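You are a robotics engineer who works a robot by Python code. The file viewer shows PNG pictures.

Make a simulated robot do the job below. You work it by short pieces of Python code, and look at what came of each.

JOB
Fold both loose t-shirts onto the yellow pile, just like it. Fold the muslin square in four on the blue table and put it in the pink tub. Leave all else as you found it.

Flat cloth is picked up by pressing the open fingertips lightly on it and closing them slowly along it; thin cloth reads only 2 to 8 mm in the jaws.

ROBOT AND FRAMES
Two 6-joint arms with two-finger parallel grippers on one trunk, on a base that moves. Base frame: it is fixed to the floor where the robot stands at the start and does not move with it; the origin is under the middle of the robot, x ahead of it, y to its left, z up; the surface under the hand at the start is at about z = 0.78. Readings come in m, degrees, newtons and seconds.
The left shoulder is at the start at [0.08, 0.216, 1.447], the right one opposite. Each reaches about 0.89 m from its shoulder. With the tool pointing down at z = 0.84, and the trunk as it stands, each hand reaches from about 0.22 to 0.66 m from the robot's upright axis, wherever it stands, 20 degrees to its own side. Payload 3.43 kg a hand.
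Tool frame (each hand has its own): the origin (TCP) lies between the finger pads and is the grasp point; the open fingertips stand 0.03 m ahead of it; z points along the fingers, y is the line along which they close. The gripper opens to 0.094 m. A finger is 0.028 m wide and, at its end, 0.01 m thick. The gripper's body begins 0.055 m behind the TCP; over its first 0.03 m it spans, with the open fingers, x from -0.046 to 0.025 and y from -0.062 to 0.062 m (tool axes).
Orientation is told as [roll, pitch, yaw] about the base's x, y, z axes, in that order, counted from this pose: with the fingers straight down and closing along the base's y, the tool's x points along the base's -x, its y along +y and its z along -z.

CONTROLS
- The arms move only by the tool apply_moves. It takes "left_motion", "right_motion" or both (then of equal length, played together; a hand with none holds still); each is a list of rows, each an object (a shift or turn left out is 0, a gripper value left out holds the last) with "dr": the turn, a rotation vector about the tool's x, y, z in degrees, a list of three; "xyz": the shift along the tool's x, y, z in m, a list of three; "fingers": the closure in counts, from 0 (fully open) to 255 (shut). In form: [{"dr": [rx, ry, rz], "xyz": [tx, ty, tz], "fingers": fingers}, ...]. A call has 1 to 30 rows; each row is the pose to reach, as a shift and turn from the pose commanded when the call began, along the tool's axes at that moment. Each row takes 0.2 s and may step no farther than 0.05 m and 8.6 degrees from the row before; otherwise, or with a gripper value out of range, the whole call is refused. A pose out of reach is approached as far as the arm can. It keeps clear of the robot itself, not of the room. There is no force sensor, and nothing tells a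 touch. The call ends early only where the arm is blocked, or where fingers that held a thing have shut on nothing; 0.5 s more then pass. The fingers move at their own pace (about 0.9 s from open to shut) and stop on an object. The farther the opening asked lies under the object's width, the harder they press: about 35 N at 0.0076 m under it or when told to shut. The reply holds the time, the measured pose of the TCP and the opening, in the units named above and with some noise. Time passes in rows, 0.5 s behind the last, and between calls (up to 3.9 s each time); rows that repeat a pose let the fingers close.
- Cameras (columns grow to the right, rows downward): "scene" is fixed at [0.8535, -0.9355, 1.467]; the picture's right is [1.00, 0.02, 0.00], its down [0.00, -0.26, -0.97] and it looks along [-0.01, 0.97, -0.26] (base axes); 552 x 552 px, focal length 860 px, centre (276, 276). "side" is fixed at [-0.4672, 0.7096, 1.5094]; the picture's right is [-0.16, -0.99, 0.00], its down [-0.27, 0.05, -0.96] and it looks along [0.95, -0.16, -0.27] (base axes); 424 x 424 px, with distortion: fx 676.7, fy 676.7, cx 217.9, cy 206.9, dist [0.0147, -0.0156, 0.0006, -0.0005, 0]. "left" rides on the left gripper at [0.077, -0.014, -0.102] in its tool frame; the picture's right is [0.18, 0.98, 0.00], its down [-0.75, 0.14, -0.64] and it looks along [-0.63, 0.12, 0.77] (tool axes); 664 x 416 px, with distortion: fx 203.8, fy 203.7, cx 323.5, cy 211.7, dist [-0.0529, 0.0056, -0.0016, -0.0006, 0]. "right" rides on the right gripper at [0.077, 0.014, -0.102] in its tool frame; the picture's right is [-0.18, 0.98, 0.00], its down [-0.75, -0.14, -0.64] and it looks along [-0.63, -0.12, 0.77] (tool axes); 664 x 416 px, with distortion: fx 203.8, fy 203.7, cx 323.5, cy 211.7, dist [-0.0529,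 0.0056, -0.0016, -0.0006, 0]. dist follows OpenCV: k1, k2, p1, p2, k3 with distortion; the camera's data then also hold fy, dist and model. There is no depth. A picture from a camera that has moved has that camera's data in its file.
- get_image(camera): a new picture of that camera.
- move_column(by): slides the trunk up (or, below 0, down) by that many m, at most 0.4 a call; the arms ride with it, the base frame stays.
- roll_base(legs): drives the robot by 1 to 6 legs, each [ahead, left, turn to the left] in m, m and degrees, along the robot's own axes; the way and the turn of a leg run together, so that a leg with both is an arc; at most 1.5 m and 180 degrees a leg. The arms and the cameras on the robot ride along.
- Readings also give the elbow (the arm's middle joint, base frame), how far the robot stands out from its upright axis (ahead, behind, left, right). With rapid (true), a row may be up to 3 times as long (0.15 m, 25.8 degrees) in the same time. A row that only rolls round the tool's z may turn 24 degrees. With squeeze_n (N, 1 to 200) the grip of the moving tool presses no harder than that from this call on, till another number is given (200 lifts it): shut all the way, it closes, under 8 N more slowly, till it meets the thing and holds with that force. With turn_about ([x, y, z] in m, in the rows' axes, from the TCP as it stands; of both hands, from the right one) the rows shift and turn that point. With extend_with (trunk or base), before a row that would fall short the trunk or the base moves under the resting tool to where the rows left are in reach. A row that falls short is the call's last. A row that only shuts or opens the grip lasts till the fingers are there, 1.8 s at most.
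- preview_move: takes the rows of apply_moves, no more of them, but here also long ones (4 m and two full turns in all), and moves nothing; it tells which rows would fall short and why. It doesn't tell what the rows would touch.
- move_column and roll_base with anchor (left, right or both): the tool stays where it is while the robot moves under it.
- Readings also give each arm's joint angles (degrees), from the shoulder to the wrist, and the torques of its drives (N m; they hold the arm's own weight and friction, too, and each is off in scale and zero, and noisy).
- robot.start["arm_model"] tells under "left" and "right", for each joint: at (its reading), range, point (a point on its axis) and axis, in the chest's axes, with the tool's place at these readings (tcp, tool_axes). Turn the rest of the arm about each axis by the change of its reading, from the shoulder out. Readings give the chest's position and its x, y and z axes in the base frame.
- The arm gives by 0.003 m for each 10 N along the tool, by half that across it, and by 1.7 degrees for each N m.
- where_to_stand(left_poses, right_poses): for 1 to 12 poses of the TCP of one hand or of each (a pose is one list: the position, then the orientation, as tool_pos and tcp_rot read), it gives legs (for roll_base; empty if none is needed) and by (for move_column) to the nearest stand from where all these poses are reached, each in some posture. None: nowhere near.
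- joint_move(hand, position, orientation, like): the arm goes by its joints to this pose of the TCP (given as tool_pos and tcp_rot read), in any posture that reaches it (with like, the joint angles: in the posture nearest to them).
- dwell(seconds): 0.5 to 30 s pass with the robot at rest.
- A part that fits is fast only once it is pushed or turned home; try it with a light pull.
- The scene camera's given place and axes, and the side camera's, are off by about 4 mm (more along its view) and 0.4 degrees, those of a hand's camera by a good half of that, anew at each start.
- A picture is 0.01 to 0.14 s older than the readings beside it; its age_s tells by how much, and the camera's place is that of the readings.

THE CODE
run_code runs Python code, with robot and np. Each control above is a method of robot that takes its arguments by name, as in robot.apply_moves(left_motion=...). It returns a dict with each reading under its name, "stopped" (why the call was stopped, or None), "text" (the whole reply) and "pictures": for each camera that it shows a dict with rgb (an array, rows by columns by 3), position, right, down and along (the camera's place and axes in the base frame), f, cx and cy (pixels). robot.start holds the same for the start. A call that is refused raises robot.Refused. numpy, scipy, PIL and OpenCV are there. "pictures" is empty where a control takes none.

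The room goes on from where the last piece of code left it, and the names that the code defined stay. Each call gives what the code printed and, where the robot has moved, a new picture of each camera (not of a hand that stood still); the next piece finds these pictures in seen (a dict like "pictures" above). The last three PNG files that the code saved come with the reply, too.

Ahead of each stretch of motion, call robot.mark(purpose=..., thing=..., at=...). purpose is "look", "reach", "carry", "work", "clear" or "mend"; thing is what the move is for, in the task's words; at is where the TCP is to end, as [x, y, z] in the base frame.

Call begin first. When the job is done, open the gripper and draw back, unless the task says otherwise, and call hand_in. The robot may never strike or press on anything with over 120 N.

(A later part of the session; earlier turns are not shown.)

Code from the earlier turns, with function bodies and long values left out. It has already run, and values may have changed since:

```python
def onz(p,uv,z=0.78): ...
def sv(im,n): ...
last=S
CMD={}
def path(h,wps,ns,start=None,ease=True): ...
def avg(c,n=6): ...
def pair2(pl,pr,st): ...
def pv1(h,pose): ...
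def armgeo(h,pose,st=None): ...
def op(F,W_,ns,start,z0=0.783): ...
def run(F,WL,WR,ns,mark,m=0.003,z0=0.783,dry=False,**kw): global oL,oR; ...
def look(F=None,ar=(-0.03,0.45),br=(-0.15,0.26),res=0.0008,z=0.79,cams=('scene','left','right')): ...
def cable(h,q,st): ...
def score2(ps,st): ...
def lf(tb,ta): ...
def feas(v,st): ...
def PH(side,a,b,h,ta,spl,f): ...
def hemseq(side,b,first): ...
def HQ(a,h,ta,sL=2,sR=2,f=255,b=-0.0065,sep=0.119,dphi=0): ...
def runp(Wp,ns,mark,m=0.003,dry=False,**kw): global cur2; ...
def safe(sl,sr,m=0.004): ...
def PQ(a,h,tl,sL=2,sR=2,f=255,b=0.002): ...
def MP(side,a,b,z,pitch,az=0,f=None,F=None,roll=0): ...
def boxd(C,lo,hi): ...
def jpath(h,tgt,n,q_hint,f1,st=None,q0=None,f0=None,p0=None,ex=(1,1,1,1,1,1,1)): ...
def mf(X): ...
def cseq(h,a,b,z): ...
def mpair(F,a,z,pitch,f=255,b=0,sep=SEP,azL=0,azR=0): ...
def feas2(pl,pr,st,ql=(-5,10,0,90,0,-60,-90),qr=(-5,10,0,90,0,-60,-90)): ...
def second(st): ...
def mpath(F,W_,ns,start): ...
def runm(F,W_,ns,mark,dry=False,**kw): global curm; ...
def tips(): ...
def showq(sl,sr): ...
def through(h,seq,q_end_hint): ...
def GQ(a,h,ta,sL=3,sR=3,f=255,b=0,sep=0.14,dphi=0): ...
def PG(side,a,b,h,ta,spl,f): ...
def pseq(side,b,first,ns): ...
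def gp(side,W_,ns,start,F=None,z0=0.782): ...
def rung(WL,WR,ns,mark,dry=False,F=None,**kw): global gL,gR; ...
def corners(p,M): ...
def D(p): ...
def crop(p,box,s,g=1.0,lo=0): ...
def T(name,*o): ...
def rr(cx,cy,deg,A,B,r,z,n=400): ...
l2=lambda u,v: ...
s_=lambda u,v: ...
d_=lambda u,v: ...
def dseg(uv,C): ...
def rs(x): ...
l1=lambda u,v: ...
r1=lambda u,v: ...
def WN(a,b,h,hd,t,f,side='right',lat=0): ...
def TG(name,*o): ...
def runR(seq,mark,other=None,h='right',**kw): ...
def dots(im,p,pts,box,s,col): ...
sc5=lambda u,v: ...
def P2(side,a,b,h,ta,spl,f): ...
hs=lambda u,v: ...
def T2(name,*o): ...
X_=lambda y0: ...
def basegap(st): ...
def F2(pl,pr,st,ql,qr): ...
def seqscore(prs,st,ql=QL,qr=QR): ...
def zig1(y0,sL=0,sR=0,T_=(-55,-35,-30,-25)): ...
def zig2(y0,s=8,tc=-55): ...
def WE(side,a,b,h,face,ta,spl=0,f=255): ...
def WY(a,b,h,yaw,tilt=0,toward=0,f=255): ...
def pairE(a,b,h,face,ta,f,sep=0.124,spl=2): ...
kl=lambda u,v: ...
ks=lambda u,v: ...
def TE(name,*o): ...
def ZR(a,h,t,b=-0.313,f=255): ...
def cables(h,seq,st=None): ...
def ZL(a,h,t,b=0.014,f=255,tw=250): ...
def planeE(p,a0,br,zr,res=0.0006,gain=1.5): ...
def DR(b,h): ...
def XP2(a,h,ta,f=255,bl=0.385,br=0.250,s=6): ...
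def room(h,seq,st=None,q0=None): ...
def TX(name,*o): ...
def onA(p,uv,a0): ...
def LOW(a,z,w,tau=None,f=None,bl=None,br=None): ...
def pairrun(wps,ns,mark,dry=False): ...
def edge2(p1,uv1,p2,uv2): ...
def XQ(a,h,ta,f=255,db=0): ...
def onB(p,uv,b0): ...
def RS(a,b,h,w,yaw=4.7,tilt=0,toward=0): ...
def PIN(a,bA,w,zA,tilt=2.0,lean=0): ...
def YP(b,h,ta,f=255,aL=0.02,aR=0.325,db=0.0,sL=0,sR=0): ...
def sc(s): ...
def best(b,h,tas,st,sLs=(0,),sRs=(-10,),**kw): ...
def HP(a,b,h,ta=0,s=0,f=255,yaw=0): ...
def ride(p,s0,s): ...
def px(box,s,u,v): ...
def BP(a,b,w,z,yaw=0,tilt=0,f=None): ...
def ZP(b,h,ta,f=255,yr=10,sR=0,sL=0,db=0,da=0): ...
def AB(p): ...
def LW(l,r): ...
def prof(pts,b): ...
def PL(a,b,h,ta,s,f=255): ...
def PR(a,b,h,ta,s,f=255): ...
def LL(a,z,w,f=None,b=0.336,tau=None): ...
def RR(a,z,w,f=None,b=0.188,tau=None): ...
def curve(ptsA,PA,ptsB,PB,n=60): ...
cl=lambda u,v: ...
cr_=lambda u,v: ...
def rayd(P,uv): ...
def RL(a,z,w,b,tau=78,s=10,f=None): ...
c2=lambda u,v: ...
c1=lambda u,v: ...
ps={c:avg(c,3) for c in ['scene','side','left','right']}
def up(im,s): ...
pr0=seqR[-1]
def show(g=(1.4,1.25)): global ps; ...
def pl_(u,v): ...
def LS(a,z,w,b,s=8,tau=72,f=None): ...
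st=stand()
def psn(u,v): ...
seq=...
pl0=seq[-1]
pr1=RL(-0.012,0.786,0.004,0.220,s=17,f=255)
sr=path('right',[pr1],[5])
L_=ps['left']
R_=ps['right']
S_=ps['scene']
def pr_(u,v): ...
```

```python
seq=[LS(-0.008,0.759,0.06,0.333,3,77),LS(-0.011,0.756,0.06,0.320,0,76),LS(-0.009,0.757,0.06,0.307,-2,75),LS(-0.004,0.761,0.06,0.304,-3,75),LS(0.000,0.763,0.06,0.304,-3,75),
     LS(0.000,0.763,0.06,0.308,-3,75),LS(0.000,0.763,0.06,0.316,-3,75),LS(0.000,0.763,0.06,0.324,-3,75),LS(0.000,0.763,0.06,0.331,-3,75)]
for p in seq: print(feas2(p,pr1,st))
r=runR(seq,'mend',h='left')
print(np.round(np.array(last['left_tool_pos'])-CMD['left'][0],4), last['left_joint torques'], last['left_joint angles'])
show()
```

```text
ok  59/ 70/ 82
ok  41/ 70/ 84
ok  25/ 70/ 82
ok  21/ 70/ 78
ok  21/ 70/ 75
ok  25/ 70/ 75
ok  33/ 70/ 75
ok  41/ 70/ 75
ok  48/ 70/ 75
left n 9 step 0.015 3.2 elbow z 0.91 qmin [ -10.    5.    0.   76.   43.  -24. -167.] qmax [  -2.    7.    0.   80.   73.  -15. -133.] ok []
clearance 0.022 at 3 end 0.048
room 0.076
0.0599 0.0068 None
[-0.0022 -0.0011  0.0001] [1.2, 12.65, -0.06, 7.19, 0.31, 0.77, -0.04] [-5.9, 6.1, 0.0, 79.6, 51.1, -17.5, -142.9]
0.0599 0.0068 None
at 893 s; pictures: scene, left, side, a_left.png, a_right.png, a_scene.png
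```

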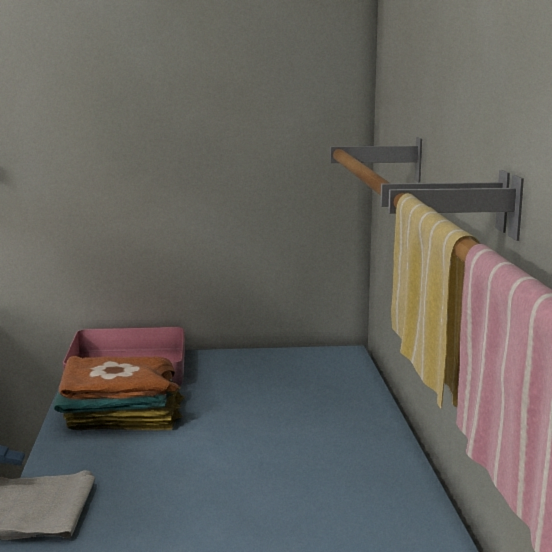

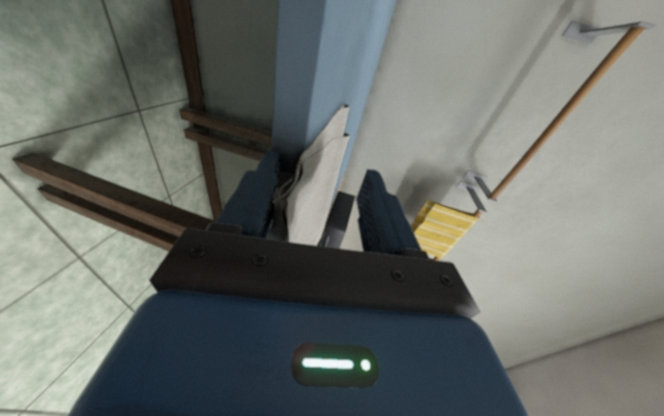

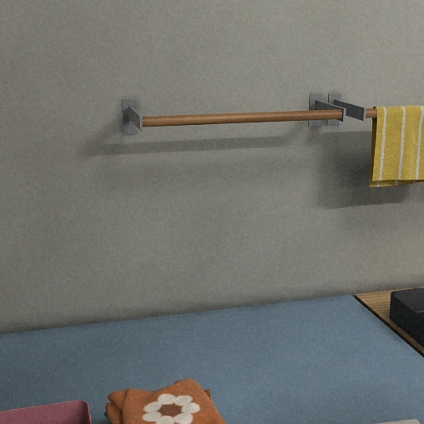

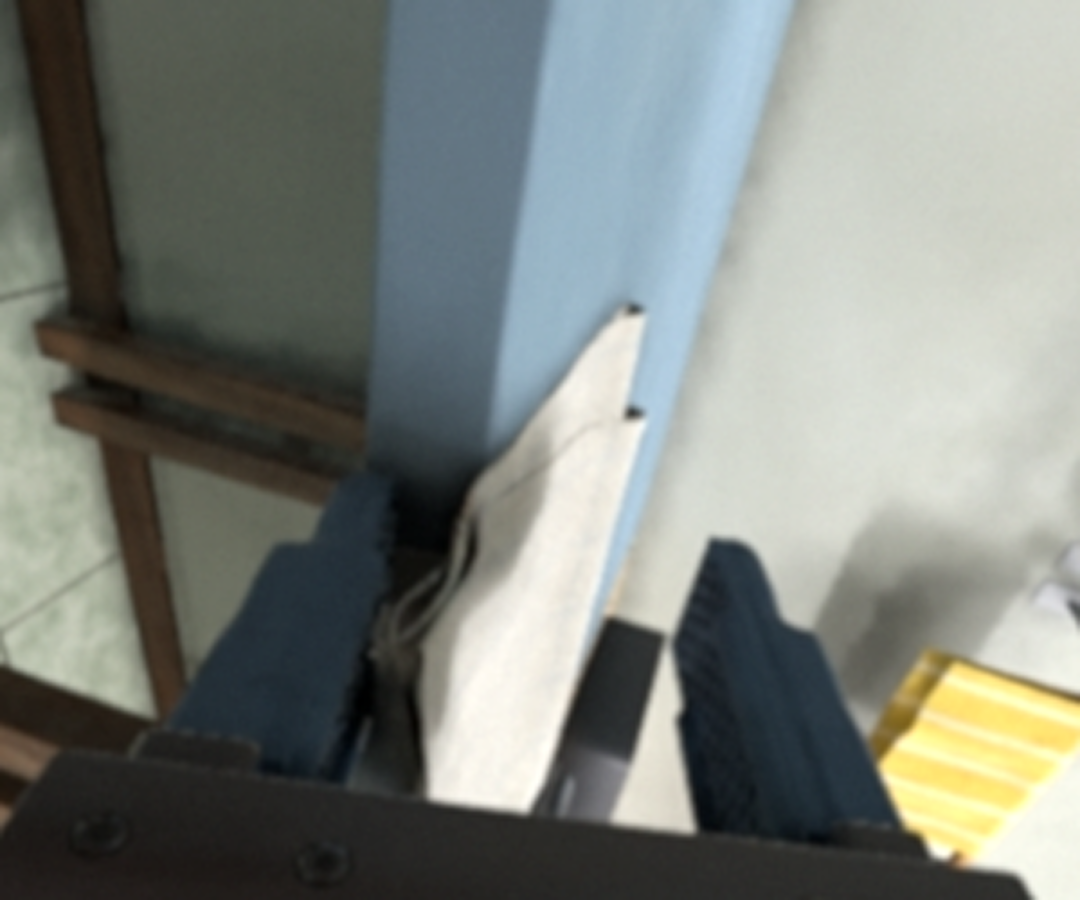

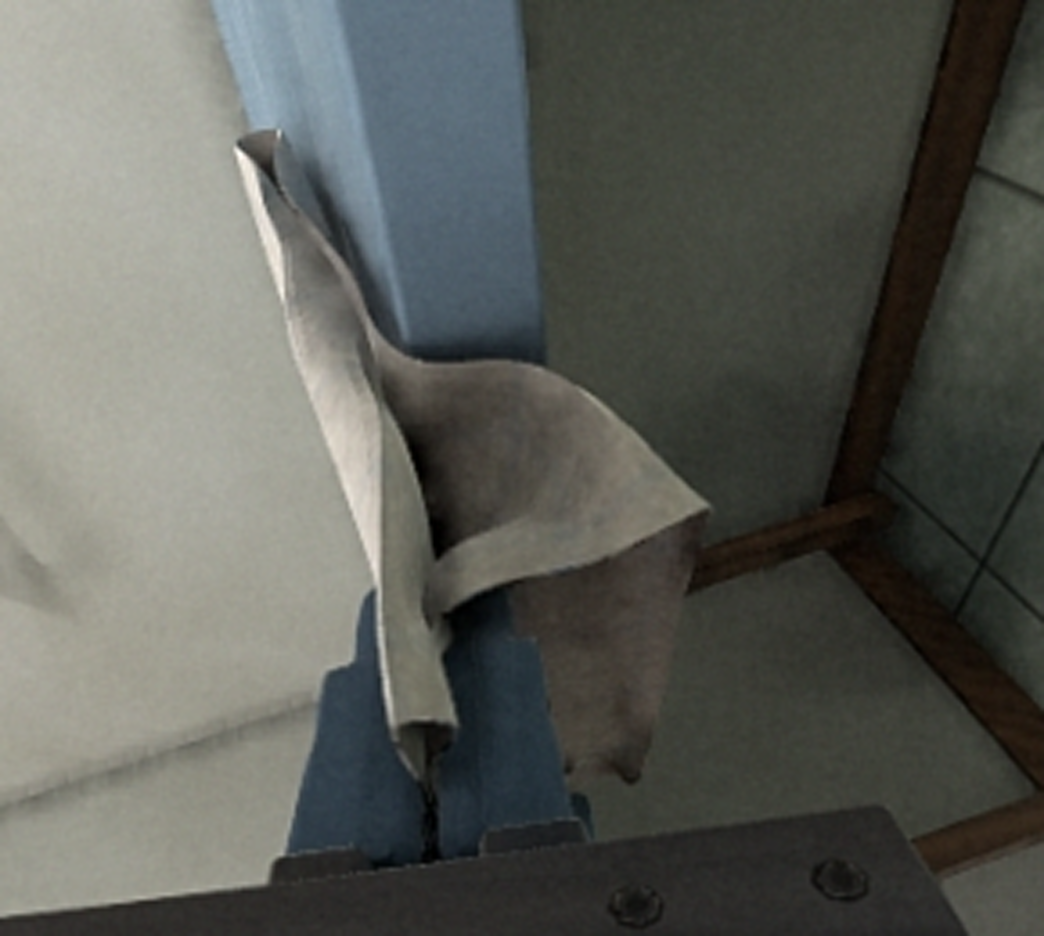

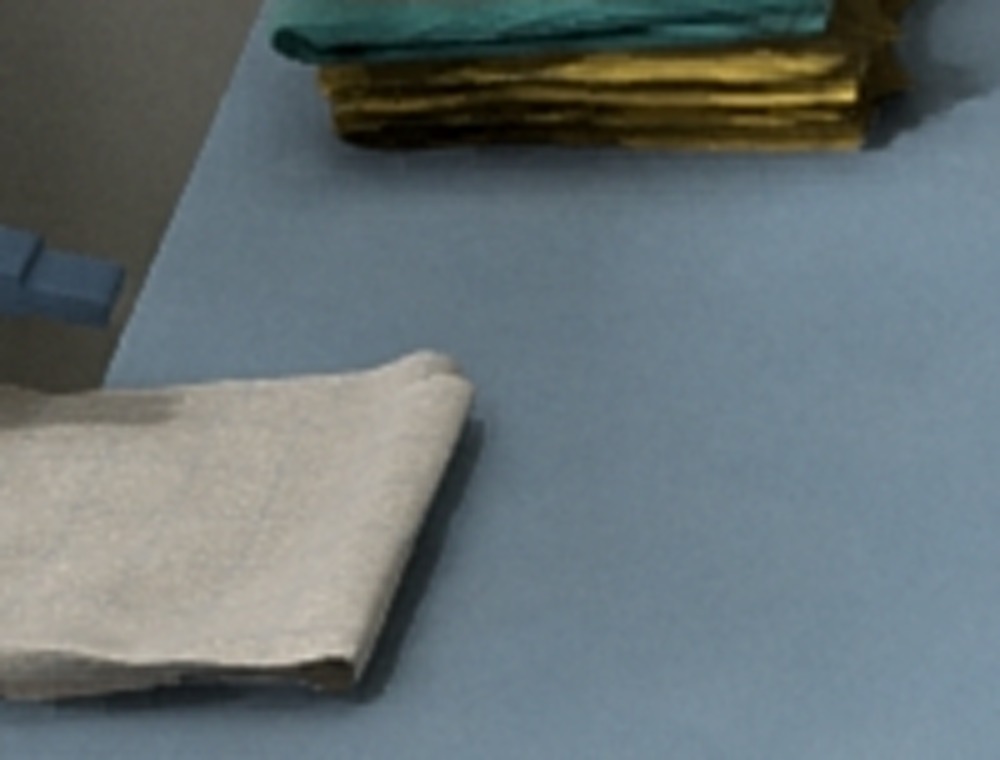

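```python
L_=ps['left']
print('L1 side',np.round(onA(L_,pl_(415,548),-0.002),4))
seq=[LS(-0.007,0.762,0.062,0.332,-2,75),LS(-0.020,0.757,0.068,0.332,-1,74),LS(-0.034,0.746,0.078,0.331,0,73),LS(-0.040,0.731,0.088,0.329,1,72),LS(-0.034,0.719,0.092,0.327,2,72)]
r=runR(seq,'reach',h='left')
show()
```

```text
L1 side [-0.002   0.3318  0.764 ]
left n 5 step 0.013 1.4 elbow z 0.91 qmin [  -5.    3.    0.   78.   54.  -24. -155.] qmax [  -3.    6.    0.   83.   61.  -19. -146.] ok []
clearance 0.051 at 0 end 0.052
room 0.082
0.0918 0.0068 None
0.0918 0.0068 None
at 895 s; pictures: scene, left, side, a_left.png, a_right.png, a_scene.png
```

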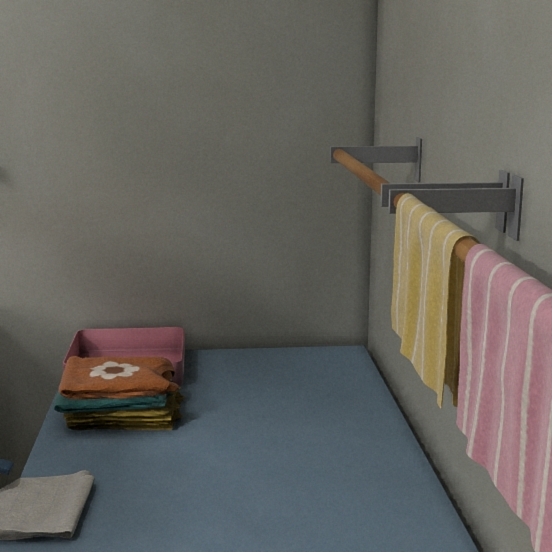

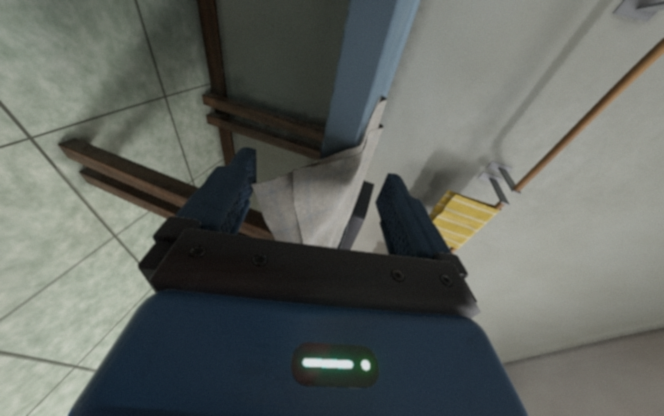

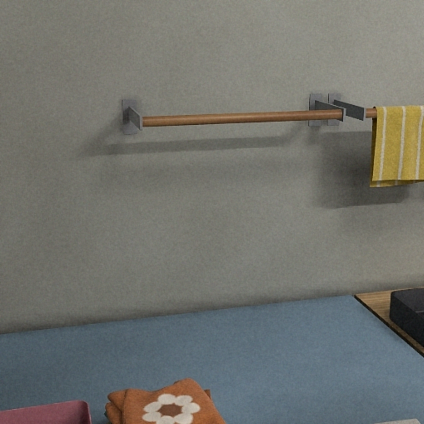

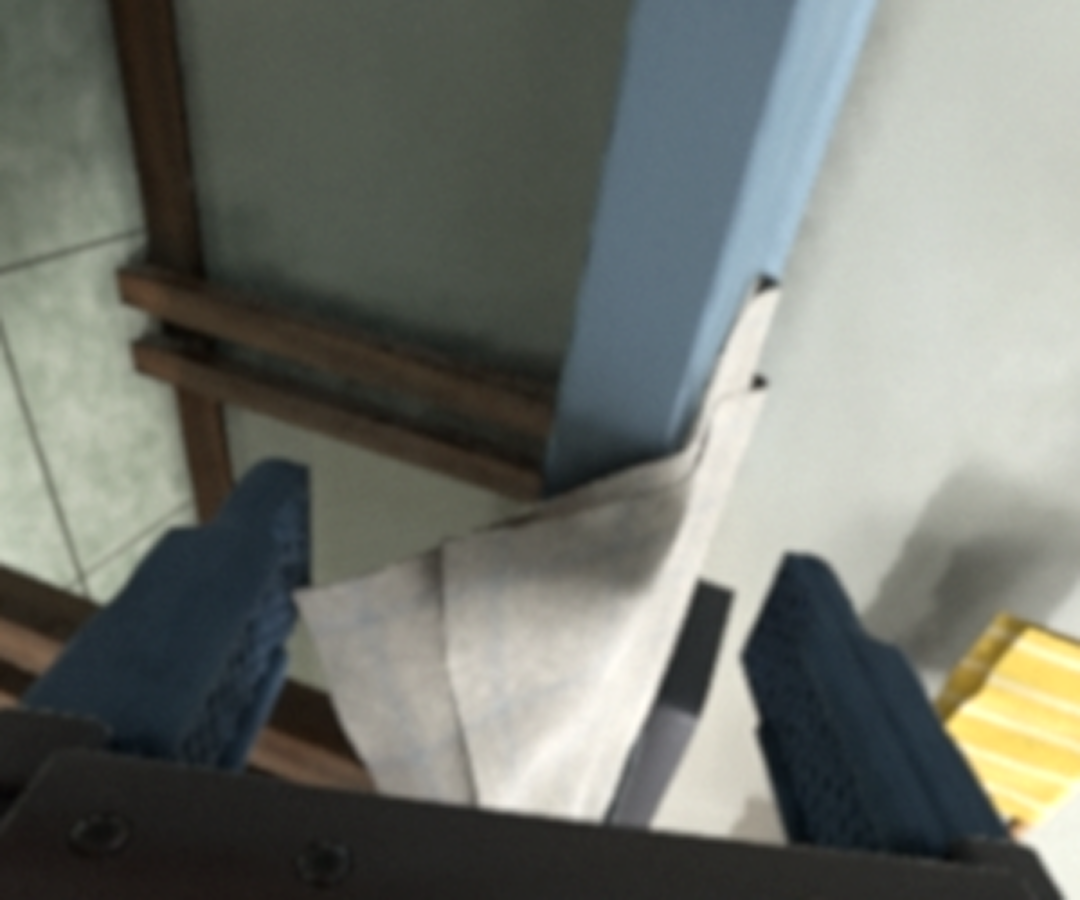

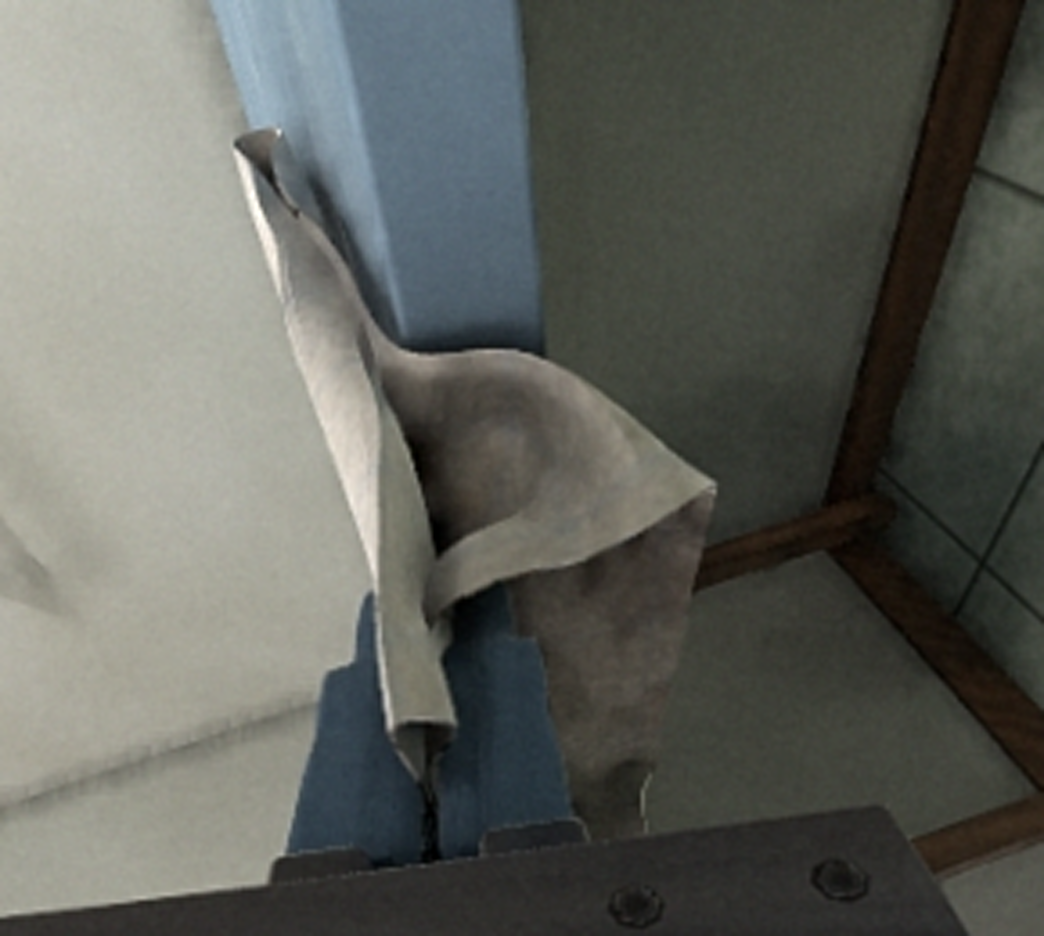

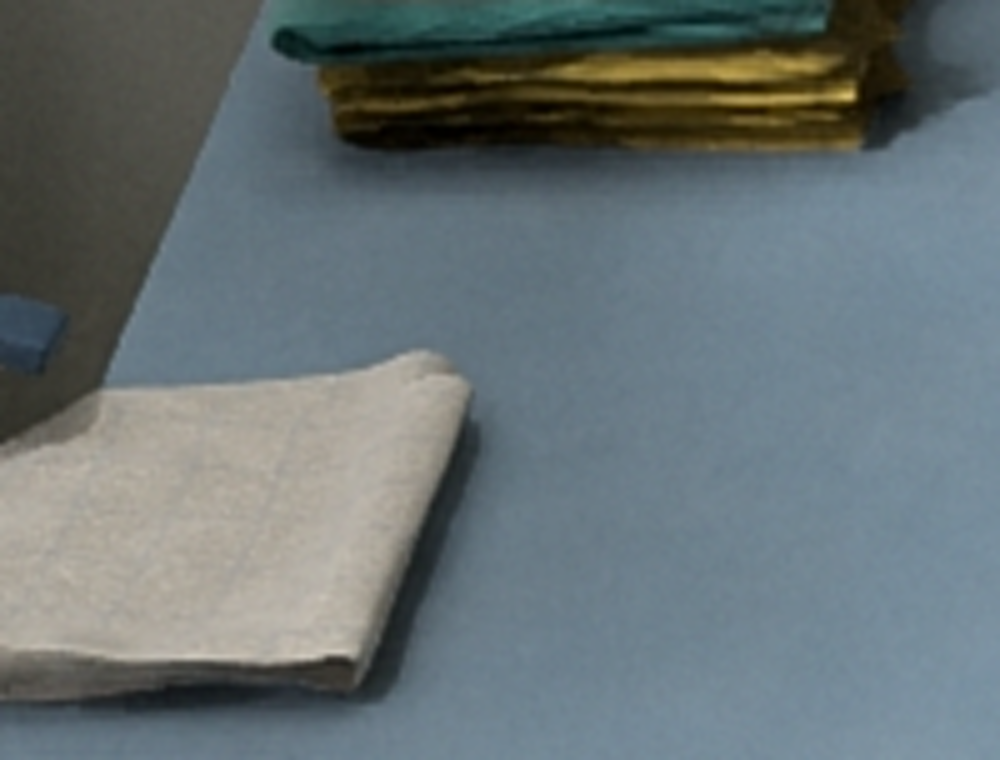

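```python
L_=ps['left'];R_=ps['right']
for nm,uv in dict(long=(295,592),top=(440,547),edge=(690,450),mid=(530,505)).items():
    print(nm,[np.round(onA(L_,pl_(*uv),a0),4) for a0 in (-0.005,-0.012,-0.02,-0.028,-0.036)])
print('long end',[np.round(onA(L_,pl_(375,790),a0),4) for a0 in (-0.012,-0.02,-0.028)])
for nm,uv in dict(c=(645,765),d=(646,830),e=(680,650)).items():
    print(nm,[np.round(onA(R_,pr_(*uv),a0),4) for a0 in (0,-0.005,-0.012,-0.02,-0.028)])
sv(crop(avg('right',8),(335,185,405,245),14,2.4),'a_right.png')
sv(crop(avg('left',8),(240,130,380,250),7.5,1.6),'a_left.png')
```

```text
long [array([-0.005 ,  0.2818,  0.6891]), array([-0.012 ,  0.2886,  0.6941]), array([-0.02  ,  0.2962,  0.6998]), array([-0.028 ,  0.3039,  0.7056]), array([-0.036 ,  0.3115,  0.7113])]
top [array([-0.005 ,  0.3127,  0.7312]), array([-0.012 ,  0.3179,  0.7341]), array([-0.02  ,  0.3238,  0.7374]), array([-0.028 ,  0.3297,  0.7407]), array([-0.036 ,  0.3356,  0.744 ])]
edge [array([-0.005 ,  0.3547,  0.7814]), array([-0.012 ,  0.3577,  0.7818]), array([-0.02  ,  0.3612,  0.7823]), array([-0.028 ,  0.3647,  0.7827]), array([-0.036 ,  0.3682,  0.7831])]
mid [array([-0.005 ,  0.3316,  0.7516]), array([-0.012 ,  0.3358,  0.7534]), array([-0.02  ,  0.3406,  0.7556]), array([-0.028 ,  0.3454,  0.7577]), array([-0.036 ,  0.3502,  0.7599])]
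long end [array([-0.012 ,  0.2165,  0.718 ]), array([-0.02  ,  0.2285,  0.7222]), array([-0.028 ,  0.2405,  0.7265])]
c [array([0.    , 0.316 , 0.7338]), array([-0.005 ,  0.3071,  0.7364]), array([-0.012 ,  0.2947,  0.7401]), array([-0.02  ,  0.2805,  0.7442]), array([-0.028 ,  0.2664,  0.7484])]
d [array([0.    , 0.3637, 0.7311]), array([-0.005 ,  0.3528,  0.7338]), array([-0.012 ,  0.3376,  0.7376]), array([-0.02  ,  0.3201,  0.7419]), array([-0.028 ,  0.3027,  0.7463])]
e [array([-0.    ,  0.2632,  0.7265]), array([-0.005 ,  0.2565,  0.7294]), array([-0.012 ,  0.2473,  0.7335]), array([-0.02  ,  0.2367,  0.7381]), array([-0.028 ,  0.2262,  0.7428])]
at 895 s; pictures: a_right.png, a_left.png
```

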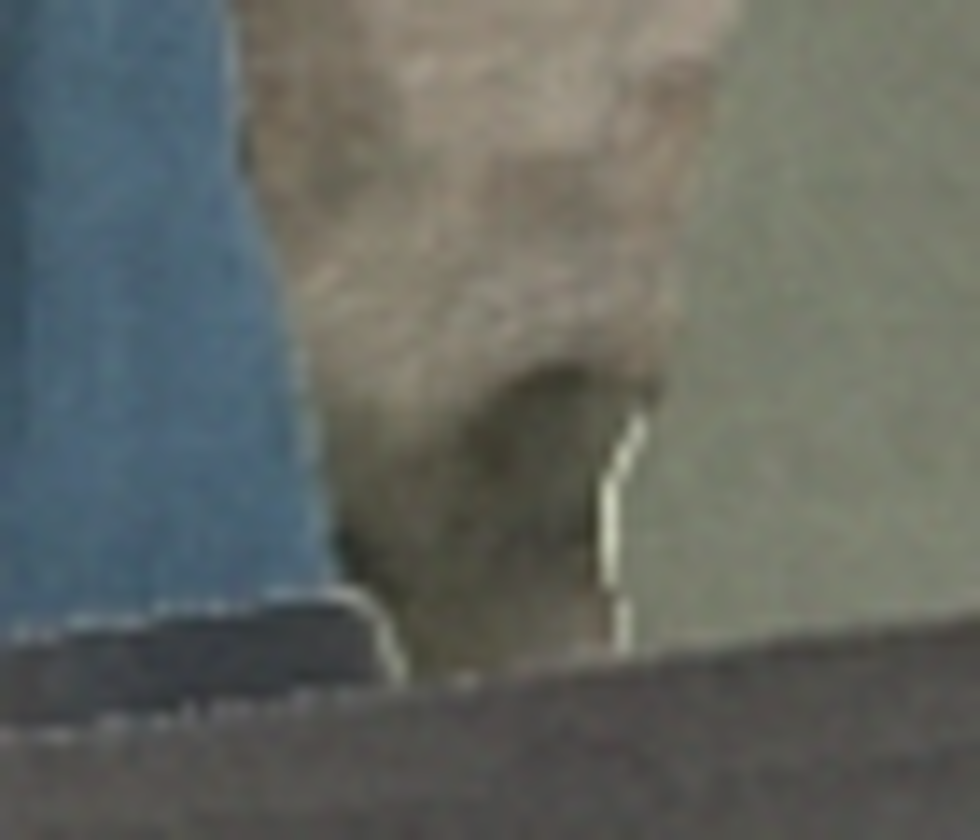

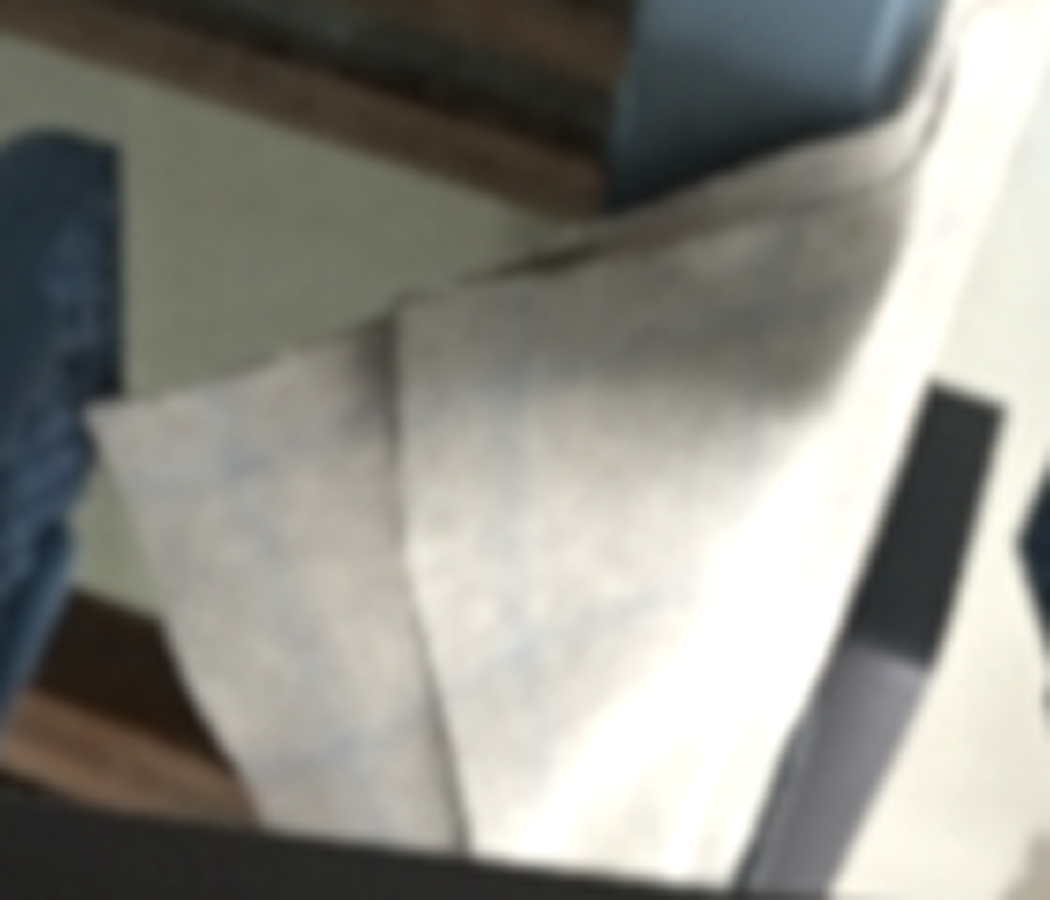

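```python
seq=[LS(-0.036,0.712,0.094,0.325,0,76),LS(-0.032,0.707,0.094,0.322,-2,80),LS(-0.022,0.707,0.094,0.320,-3,81)]
for p in seq: print(feas2(p,pr1,st))
r=runR(seq,'reach',h='left')
show()
```

```text
ok  46/ 70/ 87
e16 38/ 70/ 87
e20 35/ 70/ 87
left n 3 step 0.009 4.5 elbow z 0.91 qmin [  -7.    3.    0.   75.   78.  -19. -171.] qmax [  -4.    4.    0.   76.   79.  -12. -171.] BAD [(1, np.float64(0.005), np.float64(3.7)), (2, np.float64(0.007), np.float64(4.5))]
clearance 0.035 at 2 end 0.035
room 0.090
0.0918 0.0068 None
at 895 s; pictures: a_left.png, a_right.png, a_scene.png
```

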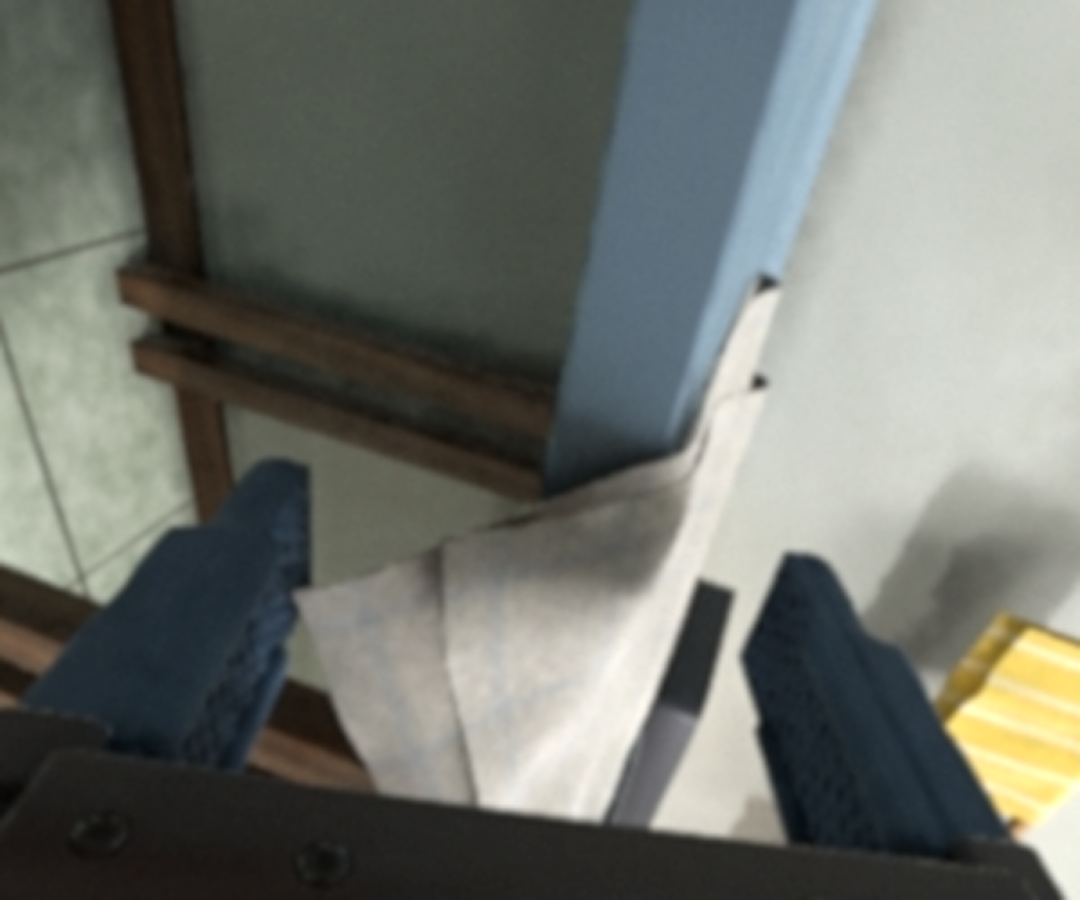

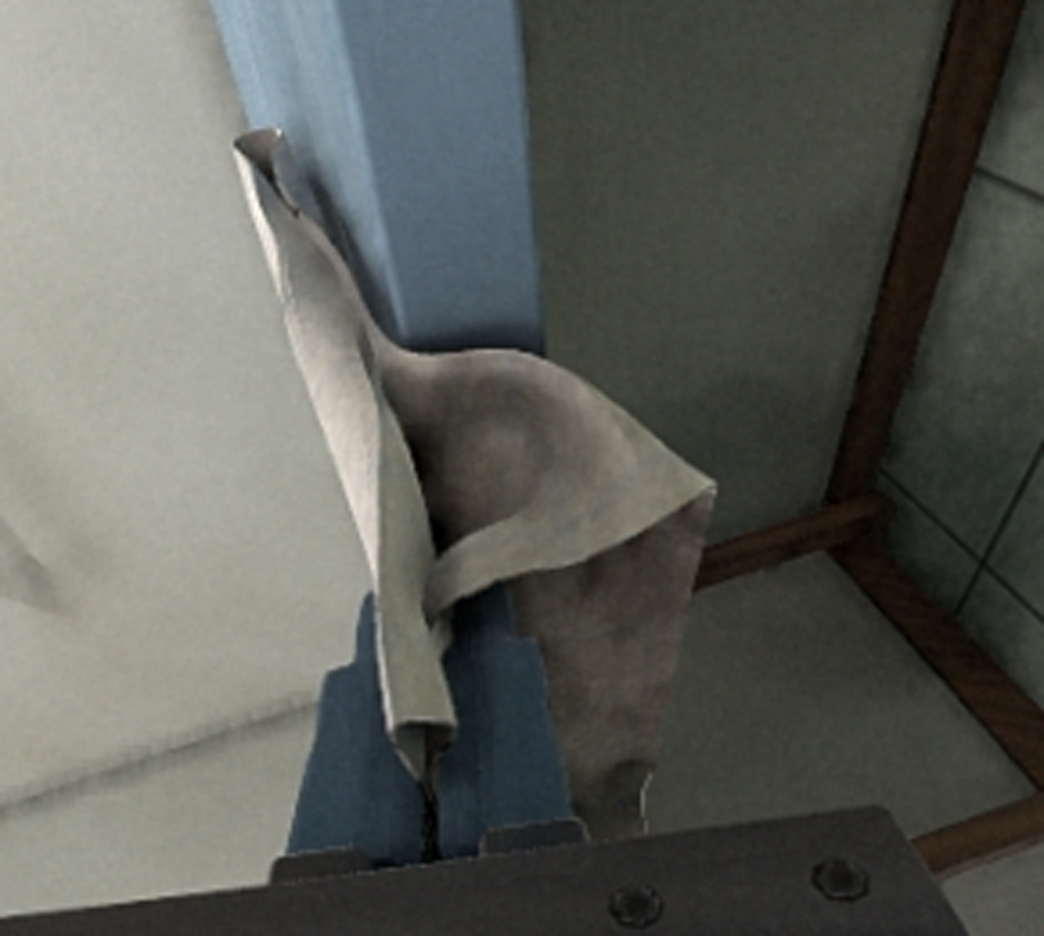

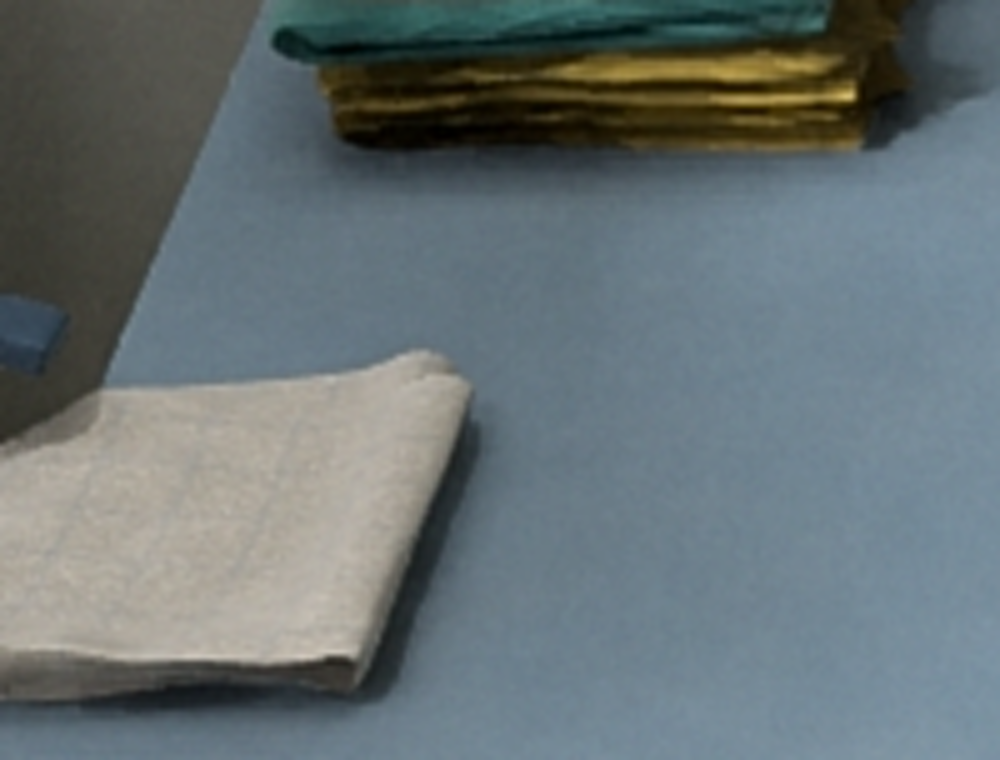

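```python
seq=[LS(-0.036,0.712,0.094,0.325,1,73),LS(-0.032,0.707,0.094,0.322,0,74)]
for p in seq: print(feas2(p,pr1,st))
L_=ps['left']
r=runR(seq,'reach',h='left')
show()
```

```text
ok  49/ 70/ 87
ok  43/ 70/ 87
left n 2 step 0.007 1.4 elbow z 0.91 qmin [  -5.    4.    0.   75.   66.  -21. -165.] qmax [  -3.    4.    0.   77.   71.  -19. -160.] ok []
clearance 0.044 at 1 end 0.044
room 0.090
0.0918 0.0068 None
0.0918 0.0068 None
at 895 s; pictures: scene, left, side, a_left.png, a_right.png, a_scene.png
```

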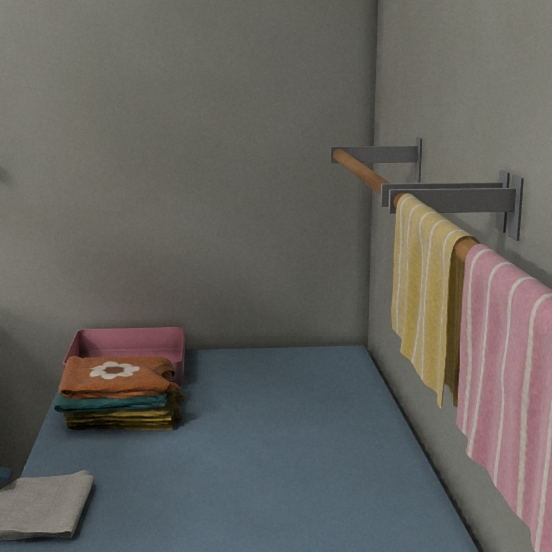

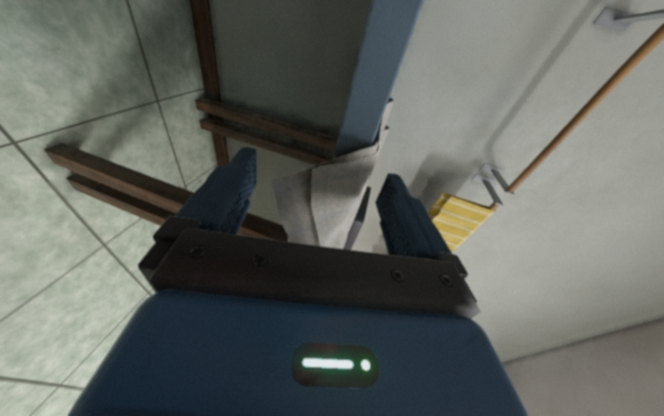

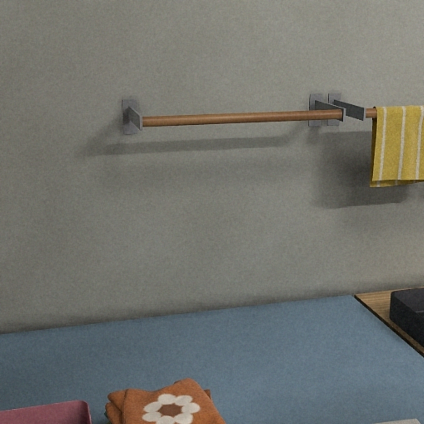

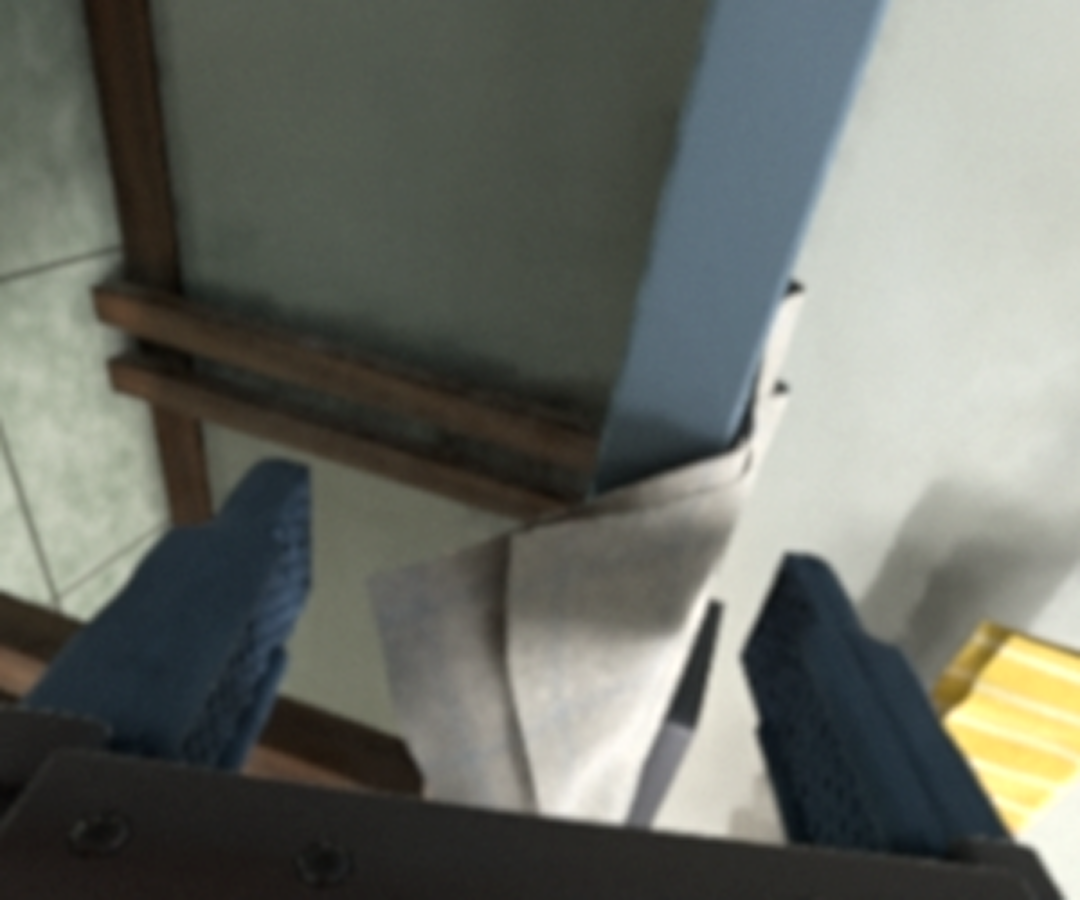

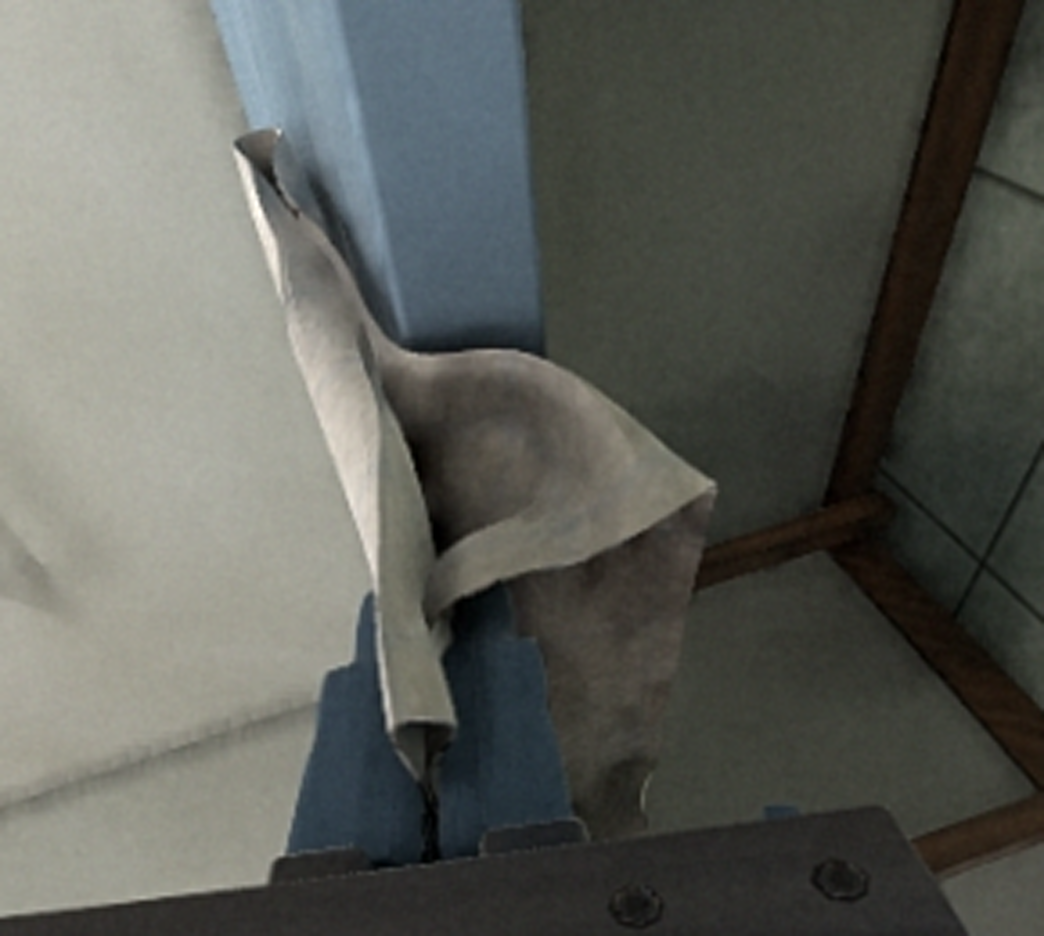

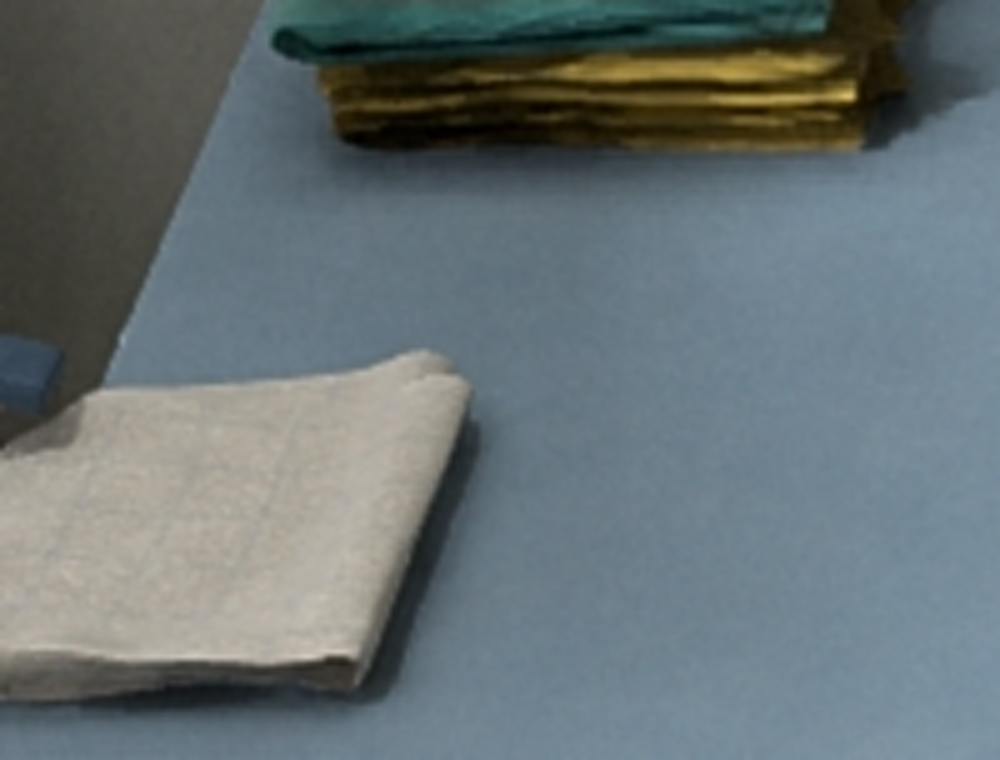

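```python
seq=[LS(-0.018,0.707,0.094,0.321,0,74),LS(0.0,0.708,0.094,0.320,0,74),LS(0.016,0.709,0.094,0.320,0,74),LS(0.017,0.715,0.094,0.320,0,74),LS(0.014,0.723,0.094,0.320,0,74),LS(0.010,0.731,0.09,0.321,0,74),
 LS(0.004,0.739,0.084,0.322,0,74),LS(-0.005,0.748,0.076,0.323,0,74),LS(-0.013,0.758,0.066,0.324,0,74),LS(-0.019,0.768,0.054,0.325,0,74),LS(-0.023,0.776,0.042,0.326,0,74),LS(-0.024,0.781,0.034,0.326,0,74)]
r=runR(seq,'reach',h='left')
show()
```

```text
left n 12 step 0.018 0.0 elbow z 0.91 qmin [  -7.    3.    0.   65.   52.  -23. -169.] qmax [  -4.   12.    0.   85.   76.  -16. -144.] ok []
clearance 0.044 at 4 end 0.049
room 0.047
0.034 0.0068 None
0.034 0.0068 None
at 898 s; pictures: scene, left, side, a_left.png, a_right.png, a_scene.png
```

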